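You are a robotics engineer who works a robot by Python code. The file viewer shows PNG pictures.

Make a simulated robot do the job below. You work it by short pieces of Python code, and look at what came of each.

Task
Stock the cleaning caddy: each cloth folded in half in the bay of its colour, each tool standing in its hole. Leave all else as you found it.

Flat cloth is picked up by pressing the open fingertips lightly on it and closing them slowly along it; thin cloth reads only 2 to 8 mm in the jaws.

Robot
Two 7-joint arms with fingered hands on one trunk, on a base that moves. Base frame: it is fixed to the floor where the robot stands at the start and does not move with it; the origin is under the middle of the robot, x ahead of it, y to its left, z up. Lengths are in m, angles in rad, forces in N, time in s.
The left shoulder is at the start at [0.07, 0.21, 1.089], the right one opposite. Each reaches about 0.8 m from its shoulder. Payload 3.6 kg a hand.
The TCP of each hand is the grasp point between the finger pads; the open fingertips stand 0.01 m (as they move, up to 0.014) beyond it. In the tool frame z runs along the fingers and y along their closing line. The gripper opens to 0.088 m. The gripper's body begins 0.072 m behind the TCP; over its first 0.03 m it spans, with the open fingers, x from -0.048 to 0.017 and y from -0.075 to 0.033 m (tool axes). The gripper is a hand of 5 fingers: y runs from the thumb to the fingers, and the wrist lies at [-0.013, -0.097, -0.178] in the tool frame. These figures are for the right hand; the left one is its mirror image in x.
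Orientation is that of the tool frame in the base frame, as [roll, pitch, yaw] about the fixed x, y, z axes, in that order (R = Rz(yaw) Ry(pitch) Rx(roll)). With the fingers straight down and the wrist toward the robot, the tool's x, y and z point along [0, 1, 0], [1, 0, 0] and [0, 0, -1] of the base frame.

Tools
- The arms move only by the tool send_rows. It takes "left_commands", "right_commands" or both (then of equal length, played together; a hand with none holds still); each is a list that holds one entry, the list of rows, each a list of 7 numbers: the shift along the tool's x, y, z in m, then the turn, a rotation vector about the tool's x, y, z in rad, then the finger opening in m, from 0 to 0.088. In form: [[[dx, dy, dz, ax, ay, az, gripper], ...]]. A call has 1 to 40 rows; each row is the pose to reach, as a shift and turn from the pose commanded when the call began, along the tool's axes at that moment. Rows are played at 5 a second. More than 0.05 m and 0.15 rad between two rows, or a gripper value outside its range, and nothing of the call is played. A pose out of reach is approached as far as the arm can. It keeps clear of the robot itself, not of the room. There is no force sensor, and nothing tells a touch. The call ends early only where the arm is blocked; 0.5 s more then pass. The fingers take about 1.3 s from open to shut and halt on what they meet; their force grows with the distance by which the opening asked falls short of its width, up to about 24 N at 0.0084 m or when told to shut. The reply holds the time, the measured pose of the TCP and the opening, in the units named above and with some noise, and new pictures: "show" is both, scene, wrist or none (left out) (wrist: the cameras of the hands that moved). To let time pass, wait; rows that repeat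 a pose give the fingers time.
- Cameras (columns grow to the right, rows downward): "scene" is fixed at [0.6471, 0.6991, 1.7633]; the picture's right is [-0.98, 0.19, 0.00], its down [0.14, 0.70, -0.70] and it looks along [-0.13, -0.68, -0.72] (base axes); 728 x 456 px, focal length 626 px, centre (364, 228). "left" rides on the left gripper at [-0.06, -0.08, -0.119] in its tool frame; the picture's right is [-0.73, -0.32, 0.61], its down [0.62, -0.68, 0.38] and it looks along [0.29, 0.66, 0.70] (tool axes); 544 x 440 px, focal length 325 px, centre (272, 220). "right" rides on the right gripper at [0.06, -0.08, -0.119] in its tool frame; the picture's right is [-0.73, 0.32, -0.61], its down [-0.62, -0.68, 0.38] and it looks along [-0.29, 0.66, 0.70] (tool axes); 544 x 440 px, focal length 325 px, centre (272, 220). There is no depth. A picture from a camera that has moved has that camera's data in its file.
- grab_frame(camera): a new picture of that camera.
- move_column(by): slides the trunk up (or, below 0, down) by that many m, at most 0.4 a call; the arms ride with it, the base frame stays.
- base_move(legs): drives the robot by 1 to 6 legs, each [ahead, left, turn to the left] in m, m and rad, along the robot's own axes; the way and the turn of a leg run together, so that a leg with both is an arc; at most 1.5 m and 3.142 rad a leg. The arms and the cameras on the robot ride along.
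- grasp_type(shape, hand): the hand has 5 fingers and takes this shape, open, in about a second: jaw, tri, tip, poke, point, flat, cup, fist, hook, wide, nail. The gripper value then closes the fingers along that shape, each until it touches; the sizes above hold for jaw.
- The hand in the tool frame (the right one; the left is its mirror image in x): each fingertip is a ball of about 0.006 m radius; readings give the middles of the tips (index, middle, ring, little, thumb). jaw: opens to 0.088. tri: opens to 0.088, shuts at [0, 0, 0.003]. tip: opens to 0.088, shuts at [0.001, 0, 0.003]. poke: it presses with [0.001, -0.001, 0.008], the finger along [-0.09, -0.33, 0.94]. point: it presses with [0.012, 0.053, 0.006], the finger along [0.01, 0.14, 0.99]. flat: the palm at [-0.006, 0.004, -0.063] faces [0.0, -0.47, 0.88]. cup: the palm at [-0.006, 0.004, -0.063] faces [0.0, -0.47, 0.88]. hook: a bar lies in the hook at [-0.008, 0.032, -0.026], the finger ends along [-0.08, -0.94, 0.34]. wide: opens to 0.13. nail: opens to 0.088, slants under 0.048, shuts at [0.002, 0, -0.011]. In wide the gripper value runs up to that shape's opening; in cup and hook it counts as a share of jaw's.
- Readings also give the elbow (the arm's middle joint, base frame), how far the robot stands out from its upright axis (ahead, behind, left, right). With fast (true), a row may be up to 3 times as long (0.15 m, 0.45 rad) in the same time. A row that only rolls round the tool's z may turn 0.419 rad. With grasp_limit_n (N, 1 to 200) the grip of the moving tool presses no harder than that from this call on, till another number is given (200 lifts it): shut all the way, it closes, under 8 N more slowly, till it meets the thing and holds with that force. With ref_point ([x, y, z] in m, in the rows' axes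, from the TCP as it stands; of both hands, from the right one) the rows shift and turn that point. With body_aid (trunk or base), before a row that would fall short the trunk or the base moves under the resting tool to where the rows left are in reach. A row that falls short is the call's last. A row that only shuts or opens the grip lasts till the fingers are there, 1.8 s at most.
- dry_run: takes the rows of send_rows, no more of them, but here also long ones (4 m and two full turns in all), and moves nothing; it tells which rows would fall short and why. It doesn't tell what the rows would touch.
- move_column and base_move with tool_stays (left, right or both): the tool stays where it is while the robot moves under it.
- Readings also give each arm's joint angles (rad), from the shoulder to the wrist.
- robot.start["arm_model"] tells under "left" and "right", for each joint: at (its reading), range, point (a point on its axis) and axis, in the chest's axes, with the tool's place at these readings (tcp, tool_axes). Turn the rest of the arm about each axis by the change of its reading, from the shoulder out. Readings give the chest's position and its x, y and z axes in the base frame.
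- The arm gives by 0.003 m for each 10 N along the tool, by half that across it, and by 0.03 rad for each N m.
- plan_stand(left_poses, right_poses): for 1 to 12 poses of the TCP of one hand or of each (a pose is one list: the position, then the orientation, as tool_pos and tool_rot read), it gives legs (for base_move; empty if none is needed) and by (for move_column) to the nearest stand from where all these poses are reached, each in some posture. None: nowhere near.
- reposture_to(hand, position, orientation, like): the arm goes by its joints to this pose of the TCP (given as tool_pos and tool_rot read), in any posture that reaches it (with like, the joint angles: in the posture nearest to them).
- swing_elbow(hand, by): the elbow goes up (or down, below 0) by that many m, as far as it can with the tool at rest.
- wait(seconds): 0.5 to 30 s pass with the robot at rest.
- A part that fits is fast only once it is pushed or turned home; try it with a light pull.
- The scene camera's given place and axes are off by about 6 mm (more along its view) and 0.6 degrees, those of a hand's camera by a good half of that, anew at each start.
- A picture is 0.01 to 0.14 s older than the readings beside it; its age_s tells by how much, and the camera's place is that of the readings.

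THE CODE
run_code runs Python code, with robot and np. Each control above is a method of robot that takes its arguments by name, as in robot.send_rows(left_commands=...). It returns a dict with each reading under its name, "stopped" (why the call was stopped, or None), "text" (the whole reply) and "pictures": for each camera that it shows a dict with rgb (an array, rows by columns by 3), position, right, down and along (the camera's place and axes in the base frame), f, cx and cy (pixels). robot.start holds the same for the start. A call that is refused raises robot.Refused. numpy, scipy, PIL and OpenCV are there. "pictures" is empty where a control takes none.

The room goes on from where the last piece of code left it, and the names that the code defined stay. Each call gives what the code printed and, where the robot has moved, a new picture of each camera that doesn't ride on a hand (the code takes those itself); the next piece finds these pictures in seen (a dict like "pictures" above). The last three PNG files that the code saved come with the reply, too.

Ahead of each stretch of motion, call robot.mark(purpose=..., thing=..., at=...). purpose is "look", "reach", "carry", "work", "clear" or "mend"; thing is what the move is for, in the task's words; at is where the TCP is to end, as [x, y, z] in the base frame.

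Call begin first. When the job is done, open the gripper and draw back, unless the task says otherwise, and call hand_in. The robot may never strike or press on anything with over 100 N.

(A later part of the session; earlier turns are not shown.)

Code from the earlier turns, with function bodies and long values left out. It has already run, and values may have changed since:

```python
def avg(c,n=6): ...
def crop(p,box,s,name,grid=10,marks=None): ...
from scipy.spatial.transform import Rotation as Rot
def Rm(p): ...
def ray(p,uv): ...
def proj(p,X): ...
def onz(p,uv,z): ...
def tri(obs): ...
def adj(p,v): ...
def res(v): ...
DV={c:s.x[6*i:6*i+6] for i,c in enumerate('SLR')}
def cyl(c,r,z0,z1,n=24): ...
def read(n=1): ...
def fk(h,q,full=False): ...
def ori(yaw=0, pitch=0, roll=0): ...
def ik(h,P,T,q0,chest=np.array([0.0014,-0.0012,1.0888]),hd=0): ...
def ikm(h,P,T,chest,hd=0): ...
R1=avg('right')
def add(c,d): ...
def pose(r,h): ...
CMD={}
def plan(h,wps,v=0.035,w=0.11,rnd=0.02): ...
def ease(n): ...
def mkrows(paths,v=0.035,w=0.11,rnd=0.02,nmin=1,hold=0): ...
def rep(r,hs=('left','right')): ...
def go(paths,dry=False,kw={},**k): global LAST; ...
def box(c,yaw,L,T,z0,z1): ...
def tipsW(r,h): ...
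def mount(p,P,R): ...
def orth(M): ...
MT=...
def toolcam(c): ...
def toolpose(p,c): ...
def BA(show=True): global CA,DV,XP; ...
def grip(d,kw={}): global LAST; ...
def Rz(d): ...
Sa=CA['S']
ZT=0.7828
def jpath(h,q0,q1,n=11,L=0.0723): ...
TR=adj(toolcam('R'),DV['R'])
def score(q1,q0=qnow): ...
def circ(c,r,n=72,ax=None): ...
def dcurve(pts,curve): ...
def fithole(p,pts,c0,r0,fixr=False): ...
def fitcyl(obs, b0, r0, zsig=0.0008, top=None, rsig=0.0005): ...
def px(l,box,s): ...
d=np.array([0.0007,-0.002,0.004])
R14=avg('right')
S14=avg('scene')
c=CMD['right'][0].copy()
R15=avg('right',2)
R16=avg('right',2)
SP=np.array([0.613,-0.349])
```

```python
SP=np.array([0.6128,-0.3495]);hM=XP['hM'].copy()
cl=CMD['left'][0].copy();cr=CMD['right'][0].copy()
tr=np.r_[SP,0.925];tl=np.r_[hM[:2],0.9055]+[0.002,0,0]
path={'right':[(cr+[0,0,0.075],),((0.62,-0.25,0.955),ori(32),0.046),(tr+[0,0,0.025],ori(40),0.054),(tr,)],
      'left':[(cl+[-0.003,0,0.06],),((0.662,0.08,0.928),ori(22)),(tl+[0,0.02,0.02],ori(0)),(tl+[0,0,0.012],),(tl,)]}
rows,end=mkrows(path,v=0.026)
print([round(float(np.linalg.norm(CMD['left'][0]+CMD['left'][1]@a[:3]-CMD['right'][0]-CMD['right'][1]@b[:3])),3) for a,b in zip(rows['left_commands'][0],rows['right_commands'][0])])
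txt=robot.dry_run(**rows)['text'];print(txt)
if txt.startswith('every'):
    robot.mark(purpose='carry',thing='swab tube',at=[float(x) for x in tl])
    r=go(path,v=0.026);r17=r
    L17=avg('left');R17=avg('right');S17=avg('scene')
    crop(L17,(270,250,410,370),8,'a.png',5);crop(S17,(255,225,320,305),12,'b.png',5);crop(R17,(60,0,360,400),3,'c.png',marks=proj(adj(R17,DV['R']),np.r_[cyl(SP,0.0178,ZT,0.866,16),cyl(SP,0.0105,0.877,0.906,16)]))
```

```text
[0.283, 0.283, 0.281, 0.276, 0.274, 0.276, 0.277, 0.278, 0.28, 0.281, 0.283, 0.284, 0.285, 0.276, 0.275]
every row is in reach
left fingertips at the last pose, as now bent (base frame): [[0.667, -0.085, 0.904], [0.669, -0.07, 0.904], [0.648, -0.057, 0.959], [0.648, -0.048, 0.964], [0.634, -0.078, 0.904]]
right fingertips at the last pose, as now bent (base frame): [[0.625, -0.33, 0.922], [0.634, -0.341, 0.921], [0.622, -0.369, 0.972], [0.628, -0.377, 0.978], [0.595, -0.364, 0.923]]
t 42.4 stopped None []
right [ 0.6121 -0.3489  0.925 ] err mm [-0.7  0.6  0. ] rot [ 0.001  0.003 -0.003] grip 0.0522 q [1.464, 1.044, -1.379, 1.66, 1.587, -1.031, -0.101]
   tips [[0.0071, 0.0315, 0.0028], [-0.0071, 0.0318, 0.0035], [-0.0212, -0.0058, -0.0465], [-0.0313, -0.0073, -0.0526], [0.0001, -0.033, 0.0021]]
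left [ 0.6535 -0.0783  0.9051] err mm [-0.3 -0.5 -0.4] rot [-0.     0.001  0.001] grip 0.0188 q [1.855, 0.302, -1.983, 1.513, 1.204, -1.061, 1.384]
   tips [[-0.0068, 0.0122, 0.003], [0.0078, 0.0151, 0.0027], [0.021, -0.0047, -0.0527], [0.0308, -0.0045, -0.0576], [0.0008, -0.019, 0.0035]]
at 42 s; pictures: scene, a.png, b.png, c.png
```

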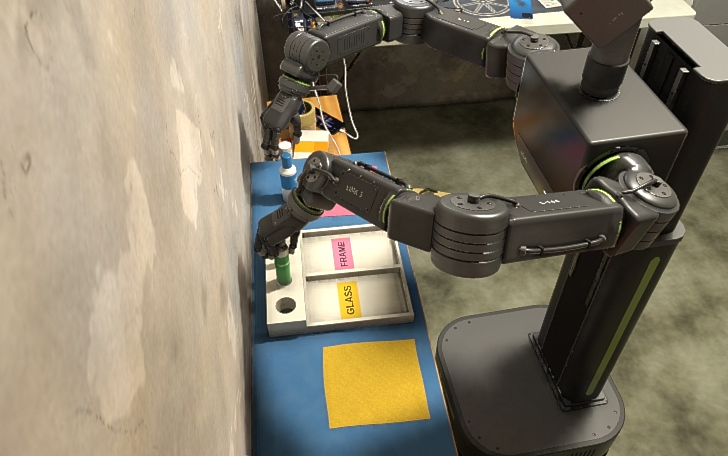

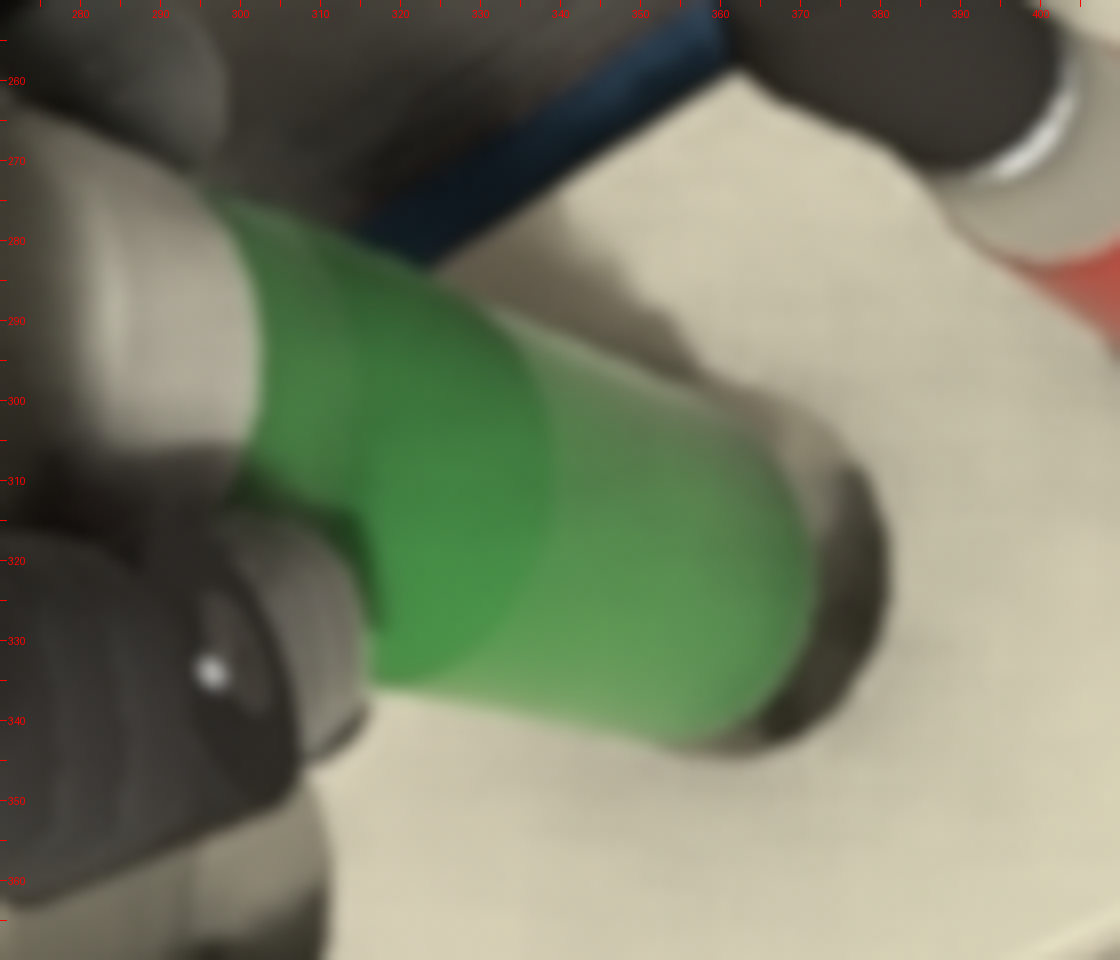

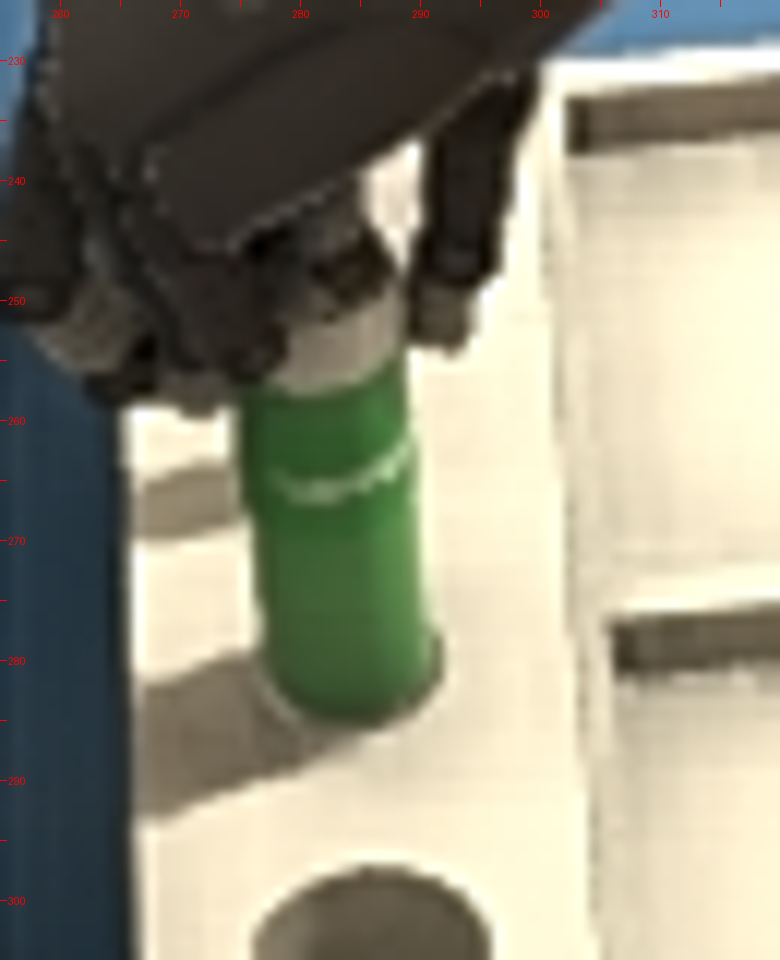

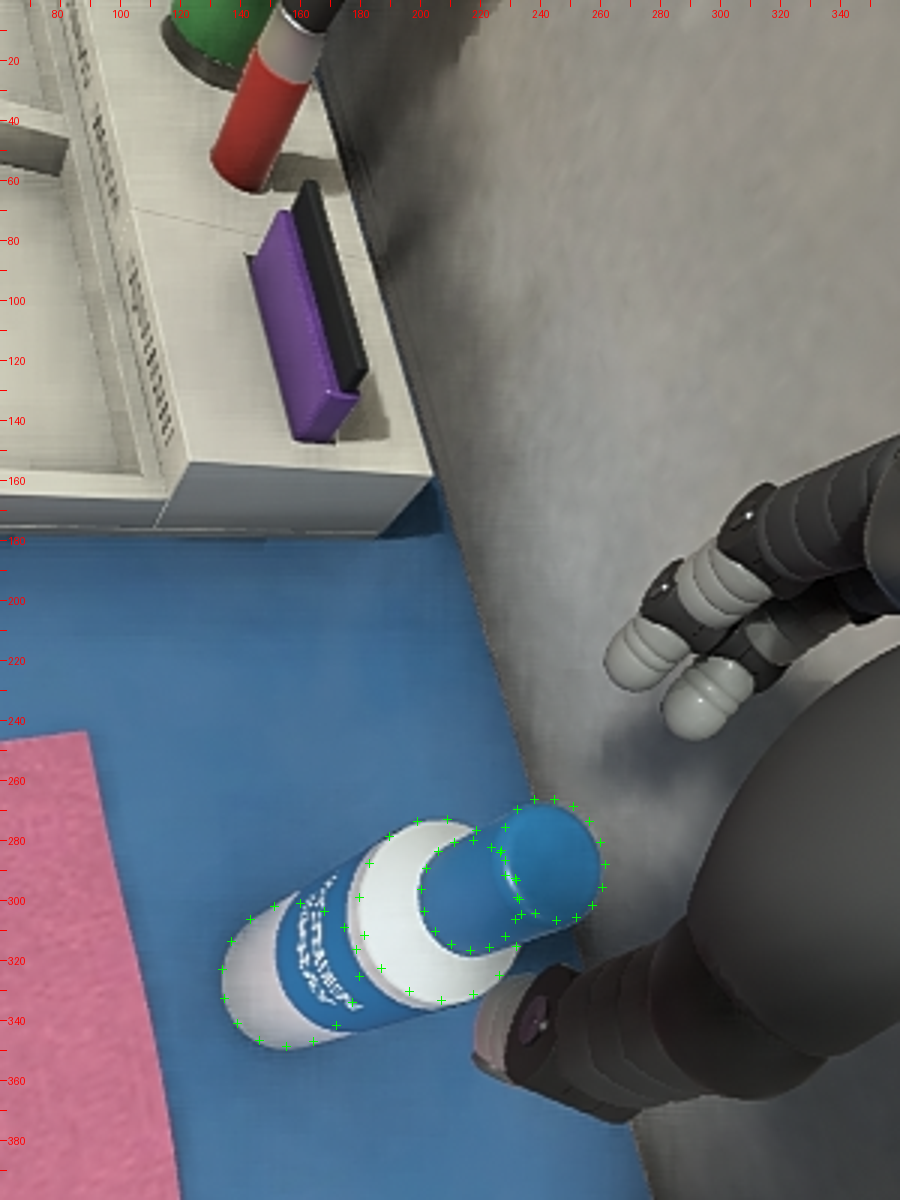

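```python
L17a=adj(L17,DV['L']);B=(270,250)
hp=px([(750,387),(800,405),(850,455),(882,520),(891,580),(878,660),(835,720),(780,750),(730,759)],B,8)
hf=fithole(L17a,hp,hM,0.0149,True);print('hole',fithole(L17a,hp,hM,0.0149),hf,hM)
Pt,Rt=toolpose(L17,'L');print(Pt)
arc=px([(760,440),(795,490),(816,560),(812,640),(780,700),(730,735),(690,744)],B,8)
side=px([(250,203),(430,273),(600,350),(700,398),(400,690),(520,712),(640,738)],B,8)
sside=px([(236,430),(250,540),(262,620),(408,380),(420,520),(428,620)],(255,225),12);sarc=px([(290,700),(345,722),(400,705)],(255,225),12)
L17b=dict(L17a);L17b['position']=L17a['position']+np.r_[hM[:2]-hf[0][:2],0]
b0=np.r_[hM[:2],0.9051-0.0765]
print(fitcyl([(L17b,arc,side)],b0,0.0136,top=Pt+np.r_[hM[:2]-hf[0][:2],0]+Rt@[0,-0.002,0]))
print(fitcyl([(L17b,arc,side),(Sa,sarc,sside)],b0,0.0136,zsig=0.002));print(proj(Sa,hM))
crop(R17,(105,0,165,45),18,'a.png',5)
```

```text
hole (array([ 0.6519, -0.0785,  0.0146]), np.float64(0.415650879568991)) (array([ 0.6522, -0.0782,  0.0149]), np.float64(0.707409990259466)) [ 0.6518 -0.0778  0.8239]
[ 0.653  -0.0773  0.9057]
(array([ 0.6522, -0.0757,  0.8286, -0.0249, -0.0045,  0.0132]), array([0.0003, 0.0003, 0.0008, 0.0101, 0.008 , 0.0001]), np.float64(1.971024286026069))
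(array([ 0.6522, -0.0757,  0.8285, -0.0161,  0.0036,  0.0132]), array([0.0002, 0.0002, 0.0005, 0.0079, 0.007 , 0.0001]), np.float64(2.0353913868558684))
[284.6486 280.3029]
at 42 s; pictures: a.png
```

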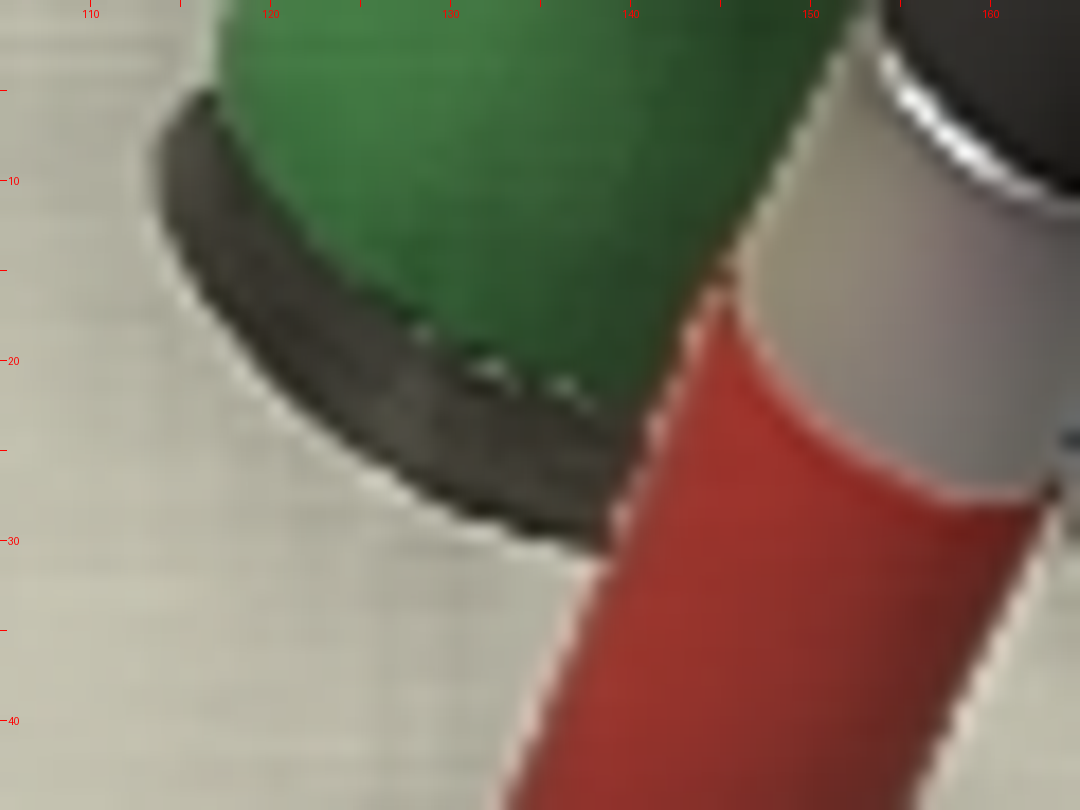

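```python
it=onz(TR,(243.3,287.3),0.925-0.9062);print('cap in tool',it)
cl=CMD['left'][0].copy();cr=CMD['right'][0].copy()
tr=cr+CMD['right'][1]@np.array([it[0],it[1]+0.0008,0]);tr[2]=0.858;print(tr)
tl=cl+[-0.0007,-0.0018,-0.0025]
robot.mark(purpose='carry',thing='swab tube',at=[float(x) for x in tl])
r=go({'left':[(tl,)],'right':[(tr+[0,0,0.04],None,0.053),(tr,None,0.05)]},v=0.016)
L18=avg('left');R18=avg('right',3);S18=avg('scene')
crop(L18,(270,250,410,370),8,'a.png',5);crop(S18,(255,225,320,305),12,'b.png',5)
crop(R18,(130,180,360,380),4,'c.png',marks=proj(TR,np.r_[cyl((0,0),0.0178,0.858-ZT,0.858-0.866,16),cyl((0,0),0.0105,0.858-0.877,0.858-0.906,16)]))
```

```text
cap in tool [-0.001  -0.0014  0.0188]
[ 0.6129 -0.3506  0.858 ]
t 44.2 stopped None []
left [ 0.6531 -0.0797  0.9048] err mm [-0.  -0.1  1.8] rot [-0.     0.001  0.001] grip 0.0188 q [1.85, 0.297, -1.983, 1.511, 1.199, -1.061, 1.391]
   tips [[-0.0068, 0.0122, 0.003], [0.0078, 0.0151, 0.0027], [0.021, -0.0047, -0.0527], [0.0308, -0.0045, -0.0576], [0.0008, -0.019, 0.0035]]
right [ 0.6132 -0.3481  0.8573] err mm [ 0.3  2.5 -0.7] rot [ 0.002  0.004 -0.003] grip 0.0494 q [1.333, 1.035, -1.407, 1.639, 1.525, -0.895, -0.131]
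   tips [[0.0071, 0.0315, 0.0032], [-0.0076, 0.0311, 0.0033], [-0.0212, -0.0058, -0.0465], [-0.0313, -0.0073, -0.0526], [0.0, -0.0329, 0.0017]]
at 44 s; pictures: scene, a.png, b.png, c.png
```

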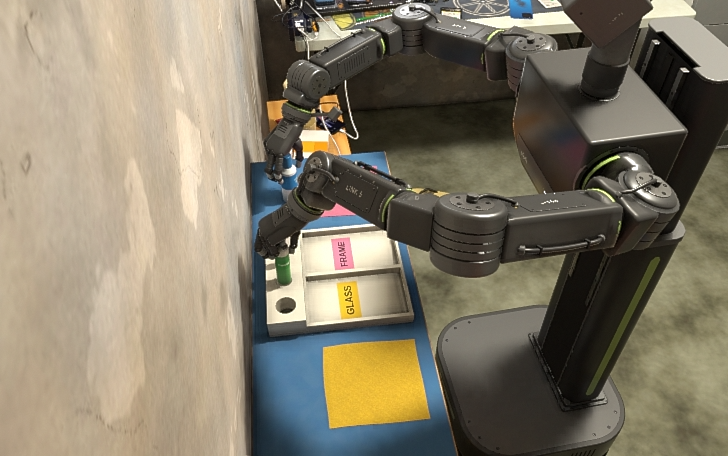

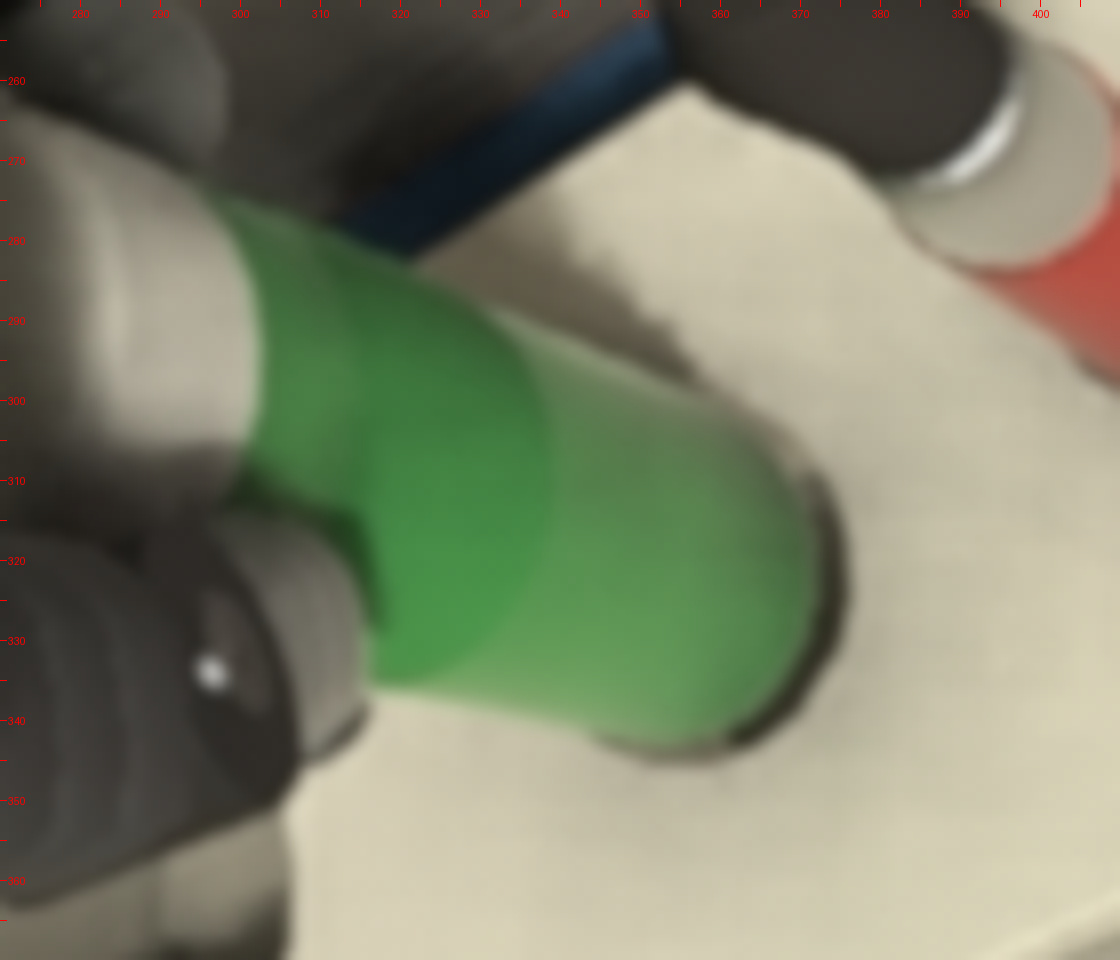

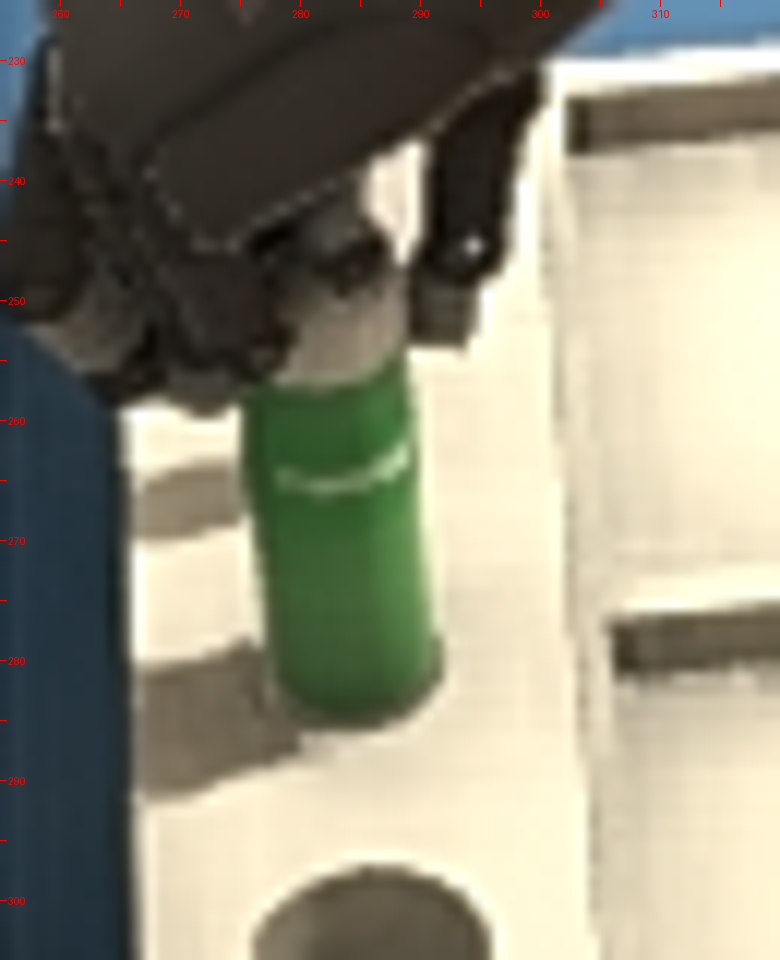

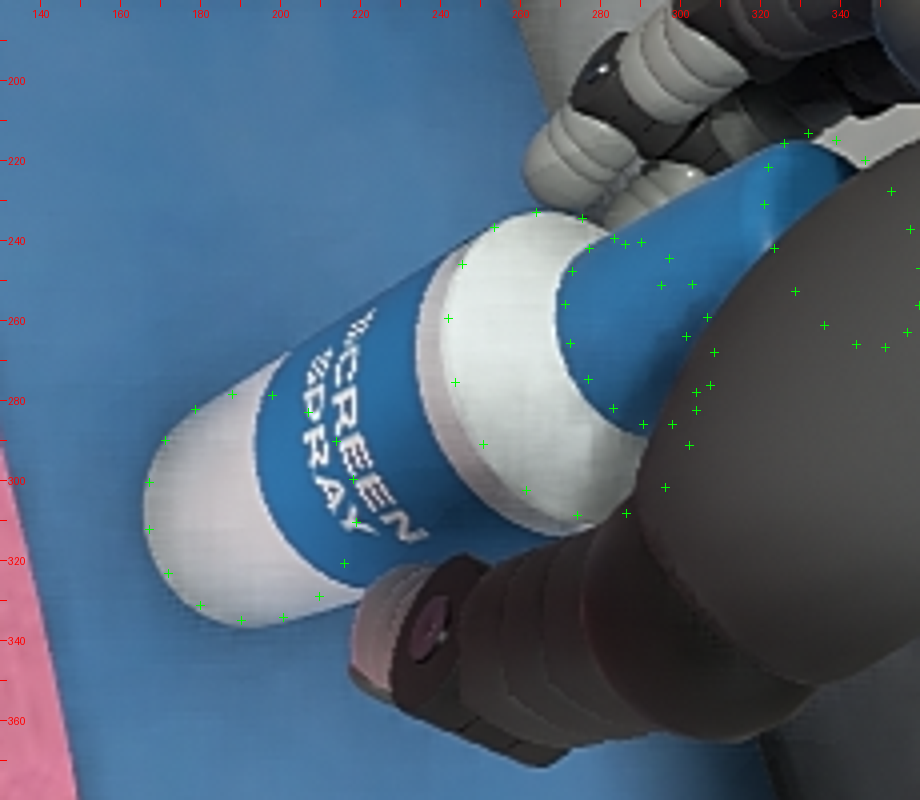

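```python
cl=CMD['left'][0].copy()
robot.mark(purpose='carry',thing='swab tube',at=[float(x) for x in cl+[0,0,-0.0365]])
r=go({'left':[(cl+[0,0,-0.011],)]},v=0.005)
L19=avg('left',2);crop(L19,(270,250,410,370),6,'a.png',5)
```

```text
t 45.3 stopped None []
left [ 0.6523 -0.0801  0.8931] err mm [-0.8 -0.5  1.1] rot [0.002 0.001 0.001] grip 0.0181 q [1.831, 0.293, -1.988, 1.51, 1.176, -1.052, 1.407]
   tips [[-0.0065, 0.0147, 0.0038], [0.007, 0.016, 0.0037], [0.021, -0.0047, -0.0527], [0.0308, -0.0045, -0.0576], [0.0004, -0.0197, 0.0023]]
at 45 s; pictures: scene, a.png
```

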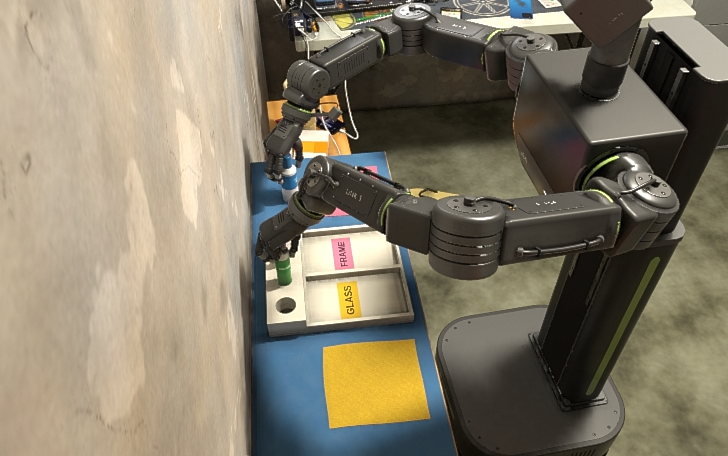

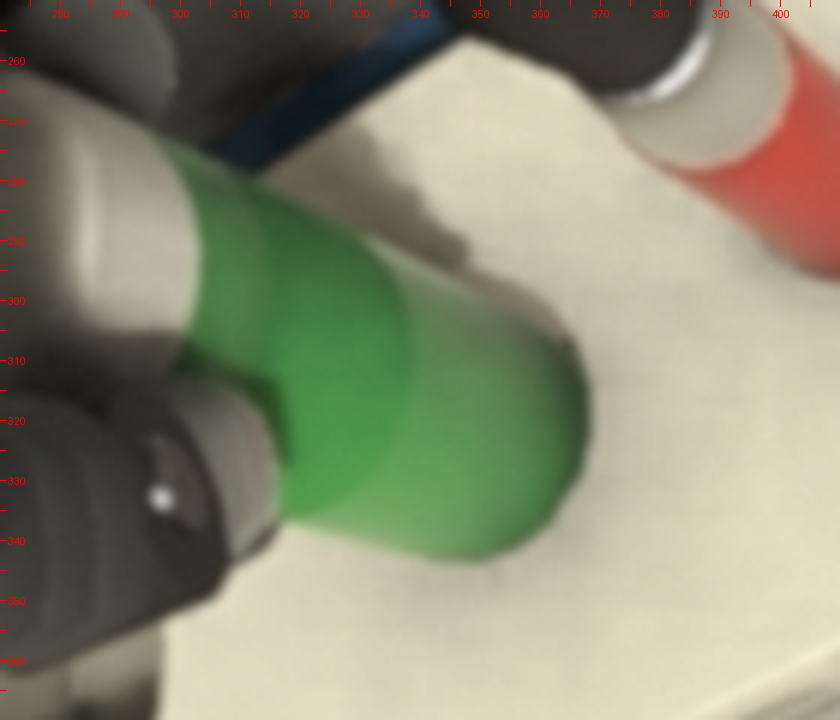

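```python
cl=CMD['left'][0].copy()
r=go({'left':[(cl+[0.0005,0.0003,-0.0265],)]},v=0.009)
L19=avg('left',2);crop(L19,(220,220,410,370),4,'a.png',5)
robot.mark(purpose='clear',thing='swab tube',at=[float(x) for x in CMD['left'][0]])
r=grip({'left':0.043,'right':0.0},dict(grasp_limit_n=9))
L20=avg('left',2);crop(L20,(220,220,410,370),4,'b.png',5);R20=avg('right',3);r20=r
crop(R20,(130,180,360,380),4,'c.png',marks=proj(TR,np.r_[cyl((0,0),0.0178,0.858-ZT,0.858-0.866,16),cyl((0,0),0.0105,0.858-0.877,0.858-0.906,16)]))
print(toolpose(R18,'R')[0],toolpose(R20,'R')[0])
```

```text
t 46.6 stopped None []
left [ 0.653  -0.0798  0.8666] err mm [-0.6 -0.5  1.1] rot [-0.     0.001  0.001] grip 0.0181 q [1.778, 0.286, -2.004, 1.497, 1.121, -1.028, 1.436]
   tips [[-0.0065, 0.0147, 0.0038], [0.007, 0.016, 0.0037], [0.021, -0.0047, -0.0527], [0.0308, -0.0045, -0.0576], [0.0004, -0.0197, 0.0023]]
t 48.4 stopped None []
left [ 0.653  -0.0798  0.8668] err mm [-0.6 -0.5  1.3] rot [-0.     0.001  0.001] grip 0.0428 q [1.778, 0.286, -2.004, 1.497, 1.121, -1.028, 1.436]
   tips [[-0.0072, 0.0271, 0.0038], [0.0076, 0.0268, 0.0042], [0.0212, -0.0061, -0.046], [0.0305, -0.006, -0.0533], [-0.0007, -0.0289, 0.0036]]
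right [ 0.6133 -0.348   0.8573] err mm [ 0.4  2.6 -0.7] rot [ 0.001  0.003 -0.003] grip 0.0305 q [1.333, 1.035, -1.407, 1.639, 1.525, -0.895, -0.129]
   tips [[0.007, 0.0197, 0.0026], [-0.0073, 0.0199, 0.0029], [-0.0211, -0.0068, -0.0511], [-0.0296, -0.0058, -0.0555], [0.0008, -0.022, 0.0019]]
[ 0.615  -0.3503  0.8574] [ 0.6151 -0.3503  0.8573]
at 48 s; pictures: scene, a.png, b.png, c.png
```

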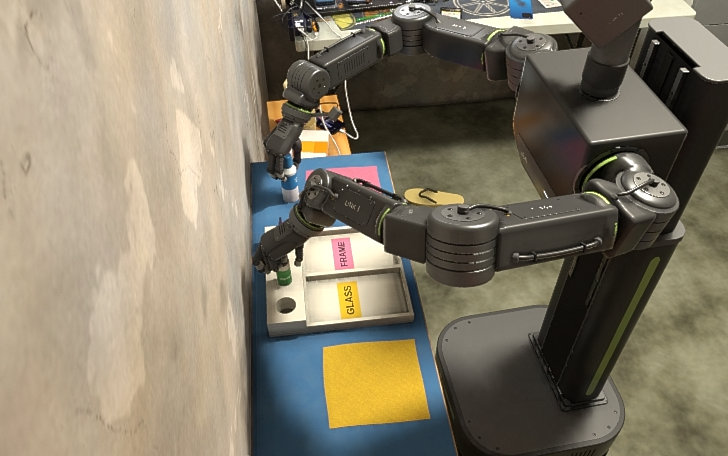

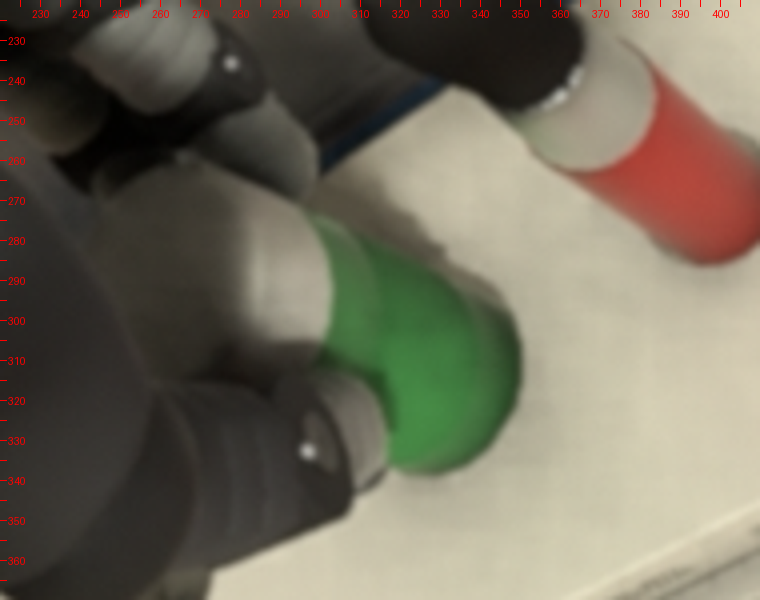

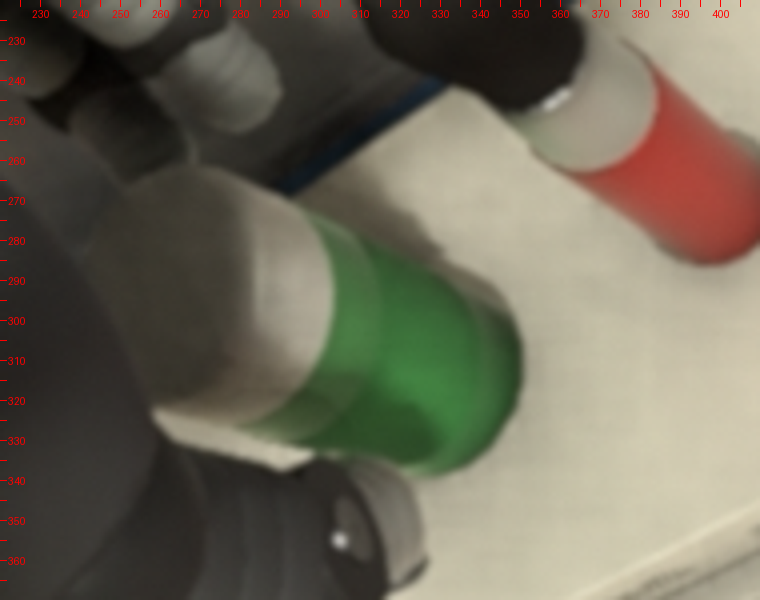

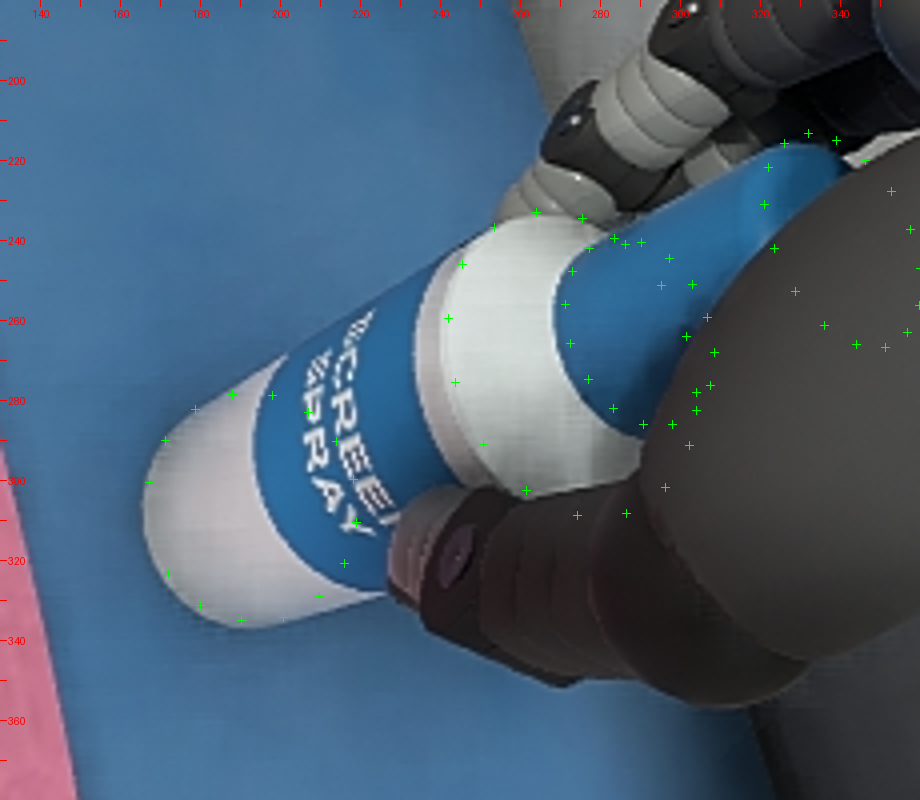

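```python
YC={k:onz(Sa,uv,ZT+.001) for k,uv in dict(pm=(323,347.2),mm=(414.7,338.8),mp=(430.3,418.3),pp=(329.5,428.8)).items()};print(YC)
yf=(YC['pm']+YC['pp'])/2;yn=(YC['mm']+YC['mp'])/2;yc=(yf+yn)/2;yu=(yf-yn)/np.linalg.norm(yf-yn);yyaw=np.degrees(np.arctan2(yu[1],yu[0]));print(yc,yyaw,np.linalg.norm(yf-yn))
hL=XP['hL'].copy()
cl=CMD['left'][0].copy();cr=CMD['right'][0].copy()
tl=yc+yu*0.052;tl[2]=0.85
tr=np.r_[hL[:2],0.9035]+[0.0003,0.0003,0]
path={'left':[(cl+[0,0,0.045],),((0.625,0.02,0.935),ori(-22)),((0.58,0.125,0.91),ori(-62),0.036),(tl,ori(yyaw-90),0.034)],
      'right':[(cr+[0,0,0.055],),((0.588,-0.27,0.93),),((0.59,-0.06,0.93),),(tr+[-0.015,0,0.018],ori(35)),(tr+[0,0,0.012],),(tr,)]}
rows,end=mkrows(path,v=0.026)
for a,b in zip(rows['left_commands'][0],rows['right_commands'][0]):
    o=[]
    for h,x,c in (('left',a,'L'),('right',b,'R')):
        P=CMD[h][0]+CMD[h][1]@x[:3];R=CMD[h][1]@Rot.from_rotvec(x[3:6]).as_matrix();o+=[P,P+R@MT[c][0]]
    print(o[0],o[2],round(np.linalg.norm(o[0]-o[2]),3),round(np.linalg.norm(o[1]-o[3]),3))
print(robot.dry_run(**rows)['text'])
```

```text
{'pm': array([0.5997, 0.0589, 0.7838]), 'mm': array([0.4312, 0.0733, 0.7838]), 'mp': array([0.4442, 0.2312, 0.7838]), 'pp': array([0.6121, 0.2174, 0.7838])}
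[0.5218 0.1452 0.7838] -4.786356420155438 0.16882440657011713
[ 0.6536 -0.0793  0.8759] [ 0.6129 -0.3506  0.8682] 0.274 0.225
[ 0.6535 -0.0789  0.8963] [ 0.6129 -0.3506  0.8887] 0.275 0.225
[ 0.6502 -0.0673  0.9127] [ 0.6113 -0.3453  0.9098] 0.281 0.233
[ 0.6434 -0.0438  0.9193] [ 0.6051 -0.3254  0.9183] 0.284 0.243
[ 0.6364 -0.0195  0.9253] [ 0.5977 -0.3014  0.9234] 0.285 0.251
[0.6294 0.0047 0.9312] [ 0.5908 -0.2773  0.9281] 0.285 0.259
[0.6224 0.0257 0.933 ] [ 0.5882 -0.2522  0.93  ] 0.28 0.263
[0.6153 0.0426 0.9296] [ 0.5884 -0.2266  0.93  ] 0.271 0.264
[0.6082 0.0592 0.9257] [ 0.5887 -0.201   0.93  ] 0.261 0.265
[0.6011 0.0757 0.9217] [ 0.5889 -0.1754  0.93  ] 0.251 0.267
[0.5941 0.0922 0.9178] [ 0.5891 -0.1498  0.93  ] 0.242 0.269
[0.587  0.1087 0.9139] [ 0.5894 -0.1241  0.93  ] 0.233 0.27
[0.5811 0.1225 0.9084] [ 0.5896 -0.0985  0.93  ] 0.222 0.269
[0.5788 0.1281 0.8983] [ 0.5904 -0.0731  0.9299] 0.204 0.26
[0.5775 0.1311 0.8868] [ 0.6002 -0.0522  0.9283] 0.189 0.251
[0.5763 0.1342 0.8753] [ 0.6193 -0.0358  0.9251] 0.182 0.245
[0.5751 0.1372 0.8638] [ 0.6391 -0.0202  0.9216] 0.179 0.24
[0.5741 0.1397 0.8546] [ 0.6552 -0.0179  0.9133] 0.187 0.246
[0.5736 0.1409 0.85  ] [ 0.6559 -0.0179  0.9035] 0.187 0.248
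every row is in reach
left fingertips at the last pose, as now bent (base frame): [[0.563, 0.114, 0.847], [0.578, 0.113, 0.847], [0.594, 0.145, 0.897], [0.604, 0.144, 0.904], [0.575, 0.17, 0.848]]
right fingertips at the last pose, as now bent (base frame): [[0.668, -0.001, 0.9], [0.676, -0.012, 0.9], [0.663, -0.038, 0.954], [0.668, -0.046, 0.959], [0.637, -0.03, 0.901]]
at 48 s; pictures: scene
```

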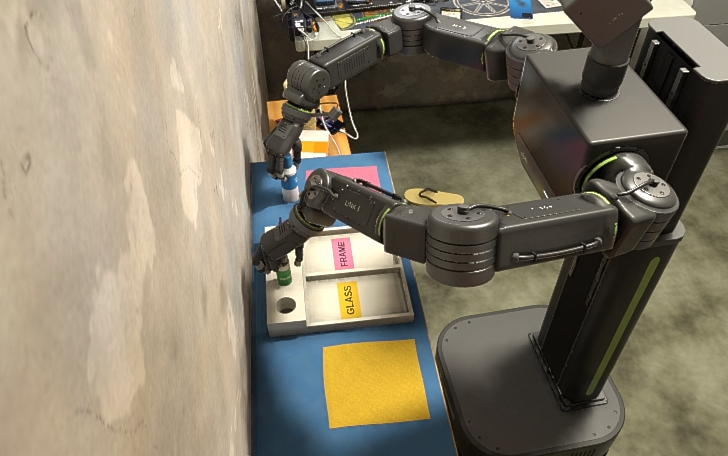

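```python
robot.mark(purpose='carry',thing='spray bottle',at=[float(x) for x in tr])
r=go(path,v=0.026);r21=r
L21=avg('left');R21=avg('right');S21=avg('scene')
crop(R21,(140,240,280,360),8,'a.png',5);crop(S21,(255,245,320,325),12,'b.png',5);crop(L21,(0,0,544,440),2,'c.png',20)
```

```text
t 53.4 stopped None []
left [0.5716 0.14   0.8502] err mm [-2.  -0.9  0.2] rot [-0.004  0.    -0.005] grip 0.033 q [1.564, 0.92, -1.749, 1.381, 2.248, -1.199, -1.382]
   tips [[-0.0074, 0.0226, 0.0041], [0.0083, 0.022, 0.0039], [0.0212, -0.0061, -0.046], [0.031, -0.0067, -0.0528], [0.0, -0.0243, 0.0029]]
right [ 0.6568 -0.017   0.9035] err mm [0.9 0.9 0. ] rot [0.004 0.001 0.   ] grip 0.0305 q [1.51, 0.15, -1.494, 1.236, 1.171, -1.04, 0.55]
   tips [[0.007, 0.0197, 0.0026], [-0.0073, 0.0199, 0.0029], [-0.0207, -0.0044, -0.0547], [-0.0301, -0.0042, -0.0597], [0.0008, -0.022, 0.0019]]
at 53 s; pictures: scene, a.png, b.png, c.png
```

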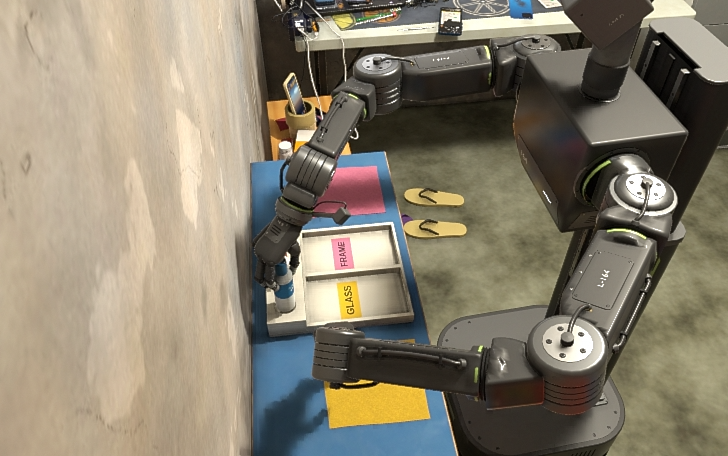

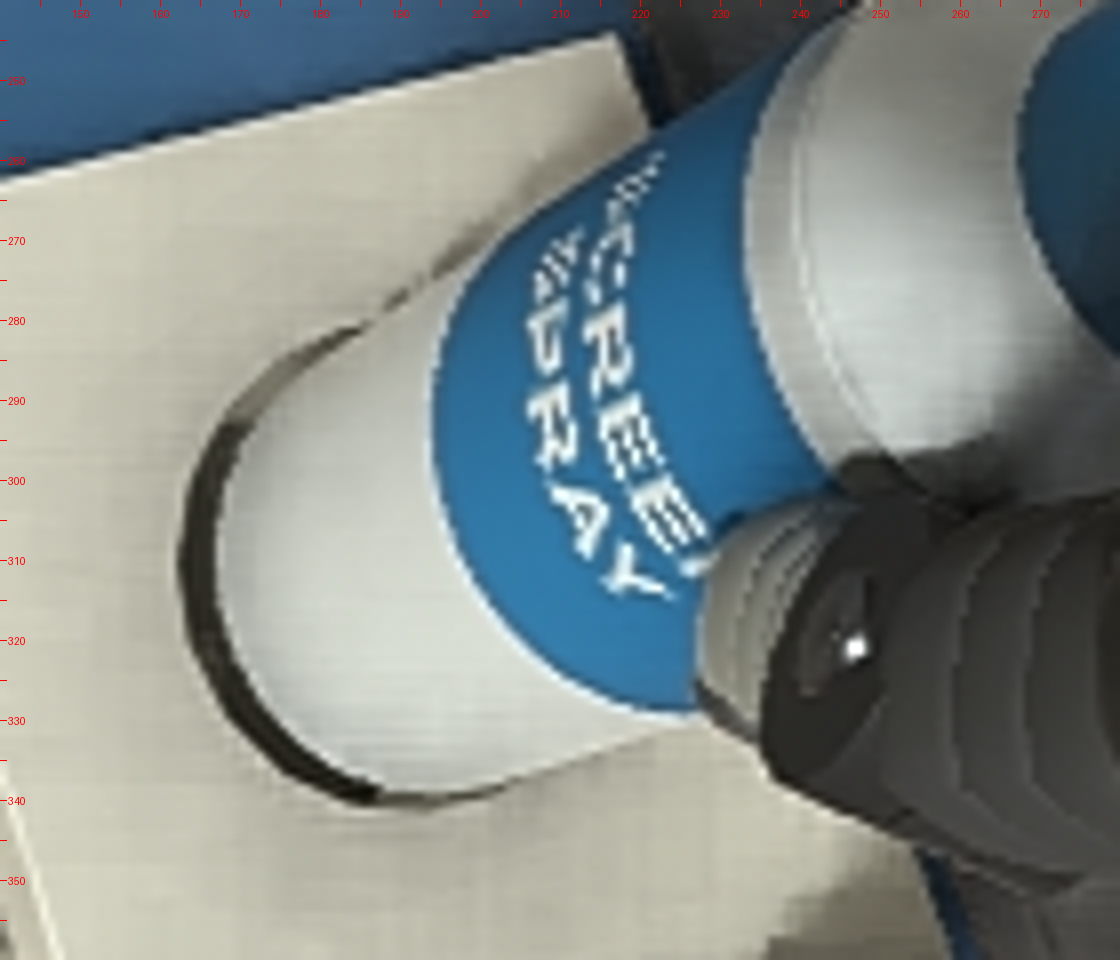

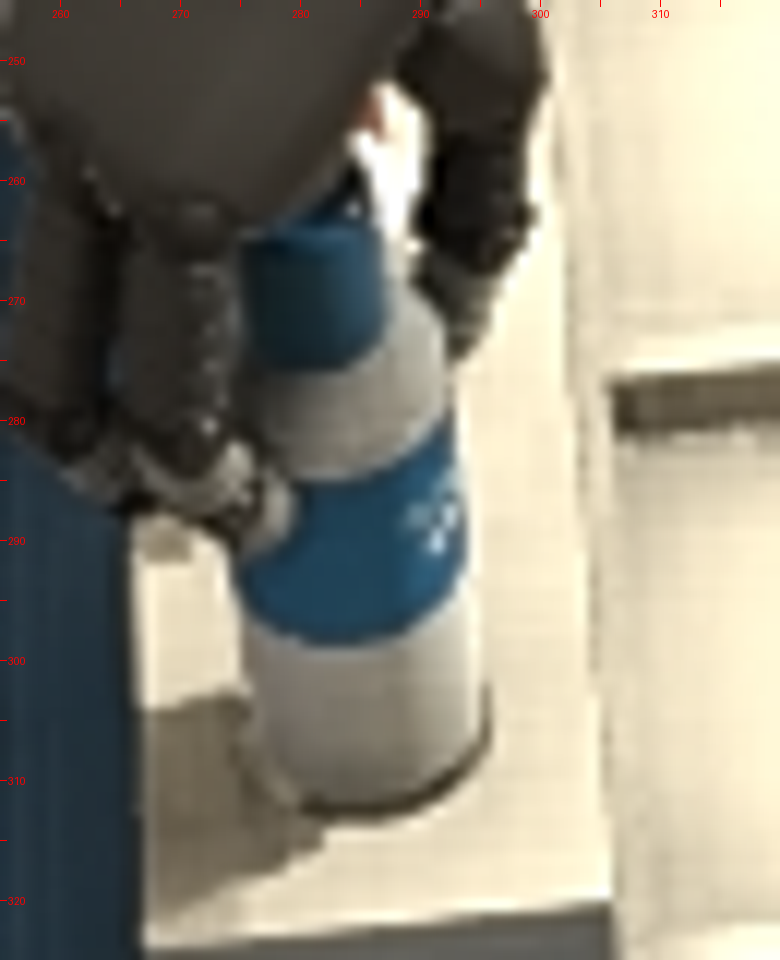

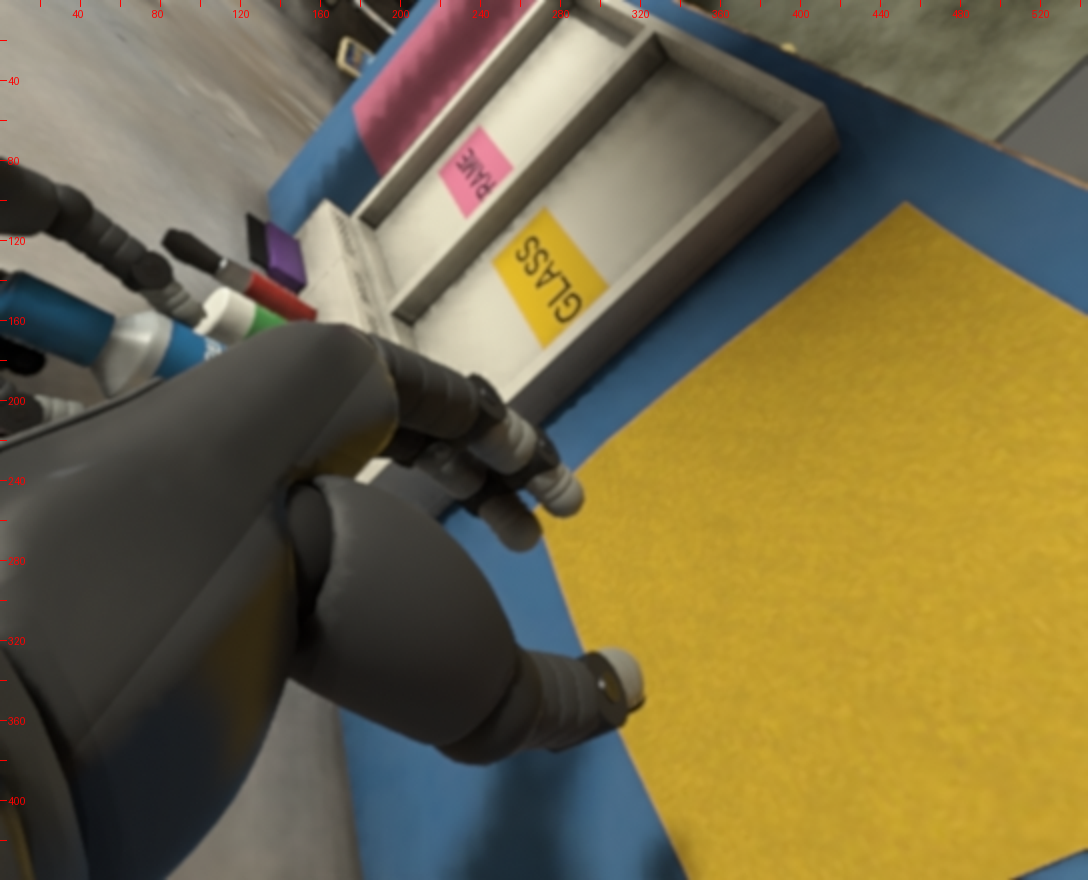

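```python
R21a=adj(R21,DV['R']);B=(140,240)
hp=px([(345,325),(280,358),(220,425),(188,495),(178,570),(192,645),(240,728),(310,785),(400,809),(470,803)],B,8)
hf=fithole(R21a,hp,hL,0.0193);print('hole',hf,fithole(R21a,hp,hL,0.0193,True),hL)
Pt,Rt=toolpose(R21,'R');print(Pt)
arc=px([(290,380),(245,435),(221,495),(215,560),(228,635),(270,715),(330,770),(400,793),(450,792)],B,8)
side=px([(540,213),(650,135),(760,60),(560,770),(660,735)],B,8)
sside=px([(236,580),(250,700),(457,440),(470,580),(481,700)],(255,245),12);sarc=px([(300,795),(360,803),(430,785)],(255,245),12)
R21b=dict(R21a);R21b['position']=R21a['position']+np.r_[hL[:2]-hf[0][:2],0]
b0=np.r_[hL[:2],0.9035-0.0745]
print(fitcyl([(R21b,arc,side)],b0,0.0178,top=Pt+np.r_[hL[:2]-hf[0][:2],0]+Rt@[0,-0.001,0]))
print(fitcyl([(R21b,arc,side),(Sa,sarc,sside)],b0,0.0178,zsig=0.002));print(proj(Sa,hL))
```

```text
hole (array([ 0.656 , -0.0166,  0.0194]), np.float64(0.2851888772308143)) (array([ 0.6559, -0.0166,  0.0193]), np.float64(0.28917414250386314)) [ 0.6556 -0.0182  0.8237]
[ 0.6559 -0.0154  0.9036]
(array([ 0.6549, -0.0188,  0.8289, -0.0105,  0.0191,  0.0182]), array([0.0005, 0.0001, 0.0008, 0.0131, 0.0043, 0.0001]), np.float64(1.5598217049585372))
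(array([ 0.6558, -0.0189,  0.827 , -0.0193,  0.0194,  0.0182]), array([0.0003, 0.0001, 0.0005, 0.0099, 0.004 , 0.0001]), np.float64(1.5639515314409478))
[285.9812 305.2447]
at 53 s; pictures: none, as the robot has not moved
```

```python
cr=CMD['right'][0].copy()
r=go({'right':[(cr+[0,0.0004,-0.003],)]},v=0.004)
R22=avg('right',3);S22=avg('scene',4)
crop(R22,(140,240,280,360),8,'a.png',5);crop(S22,(255,245,320,325),12,'b.png',5)
```

```text
t 54.0 stopped None []
right [ 0.6557 -0.0168  0.901 ] err mm [-0.2  0.7  0.5] rot [0.004 0.001 0.   ] grip 0.0305 q [1.506, 0.148, -1.494, 1.234, 1.168, -1.037, 0.55]
   tips [[0.007, 0.0197, 0.0026], [-0.0073, 0.0199, 0.0029], [-0.0207, -0.0044, -0.0547], [-0.0301, -0.0042, -0.0597], [0.0008, -0.022, 0.0019]]
at 54 s; pictures: scene, a.png, b.png
```

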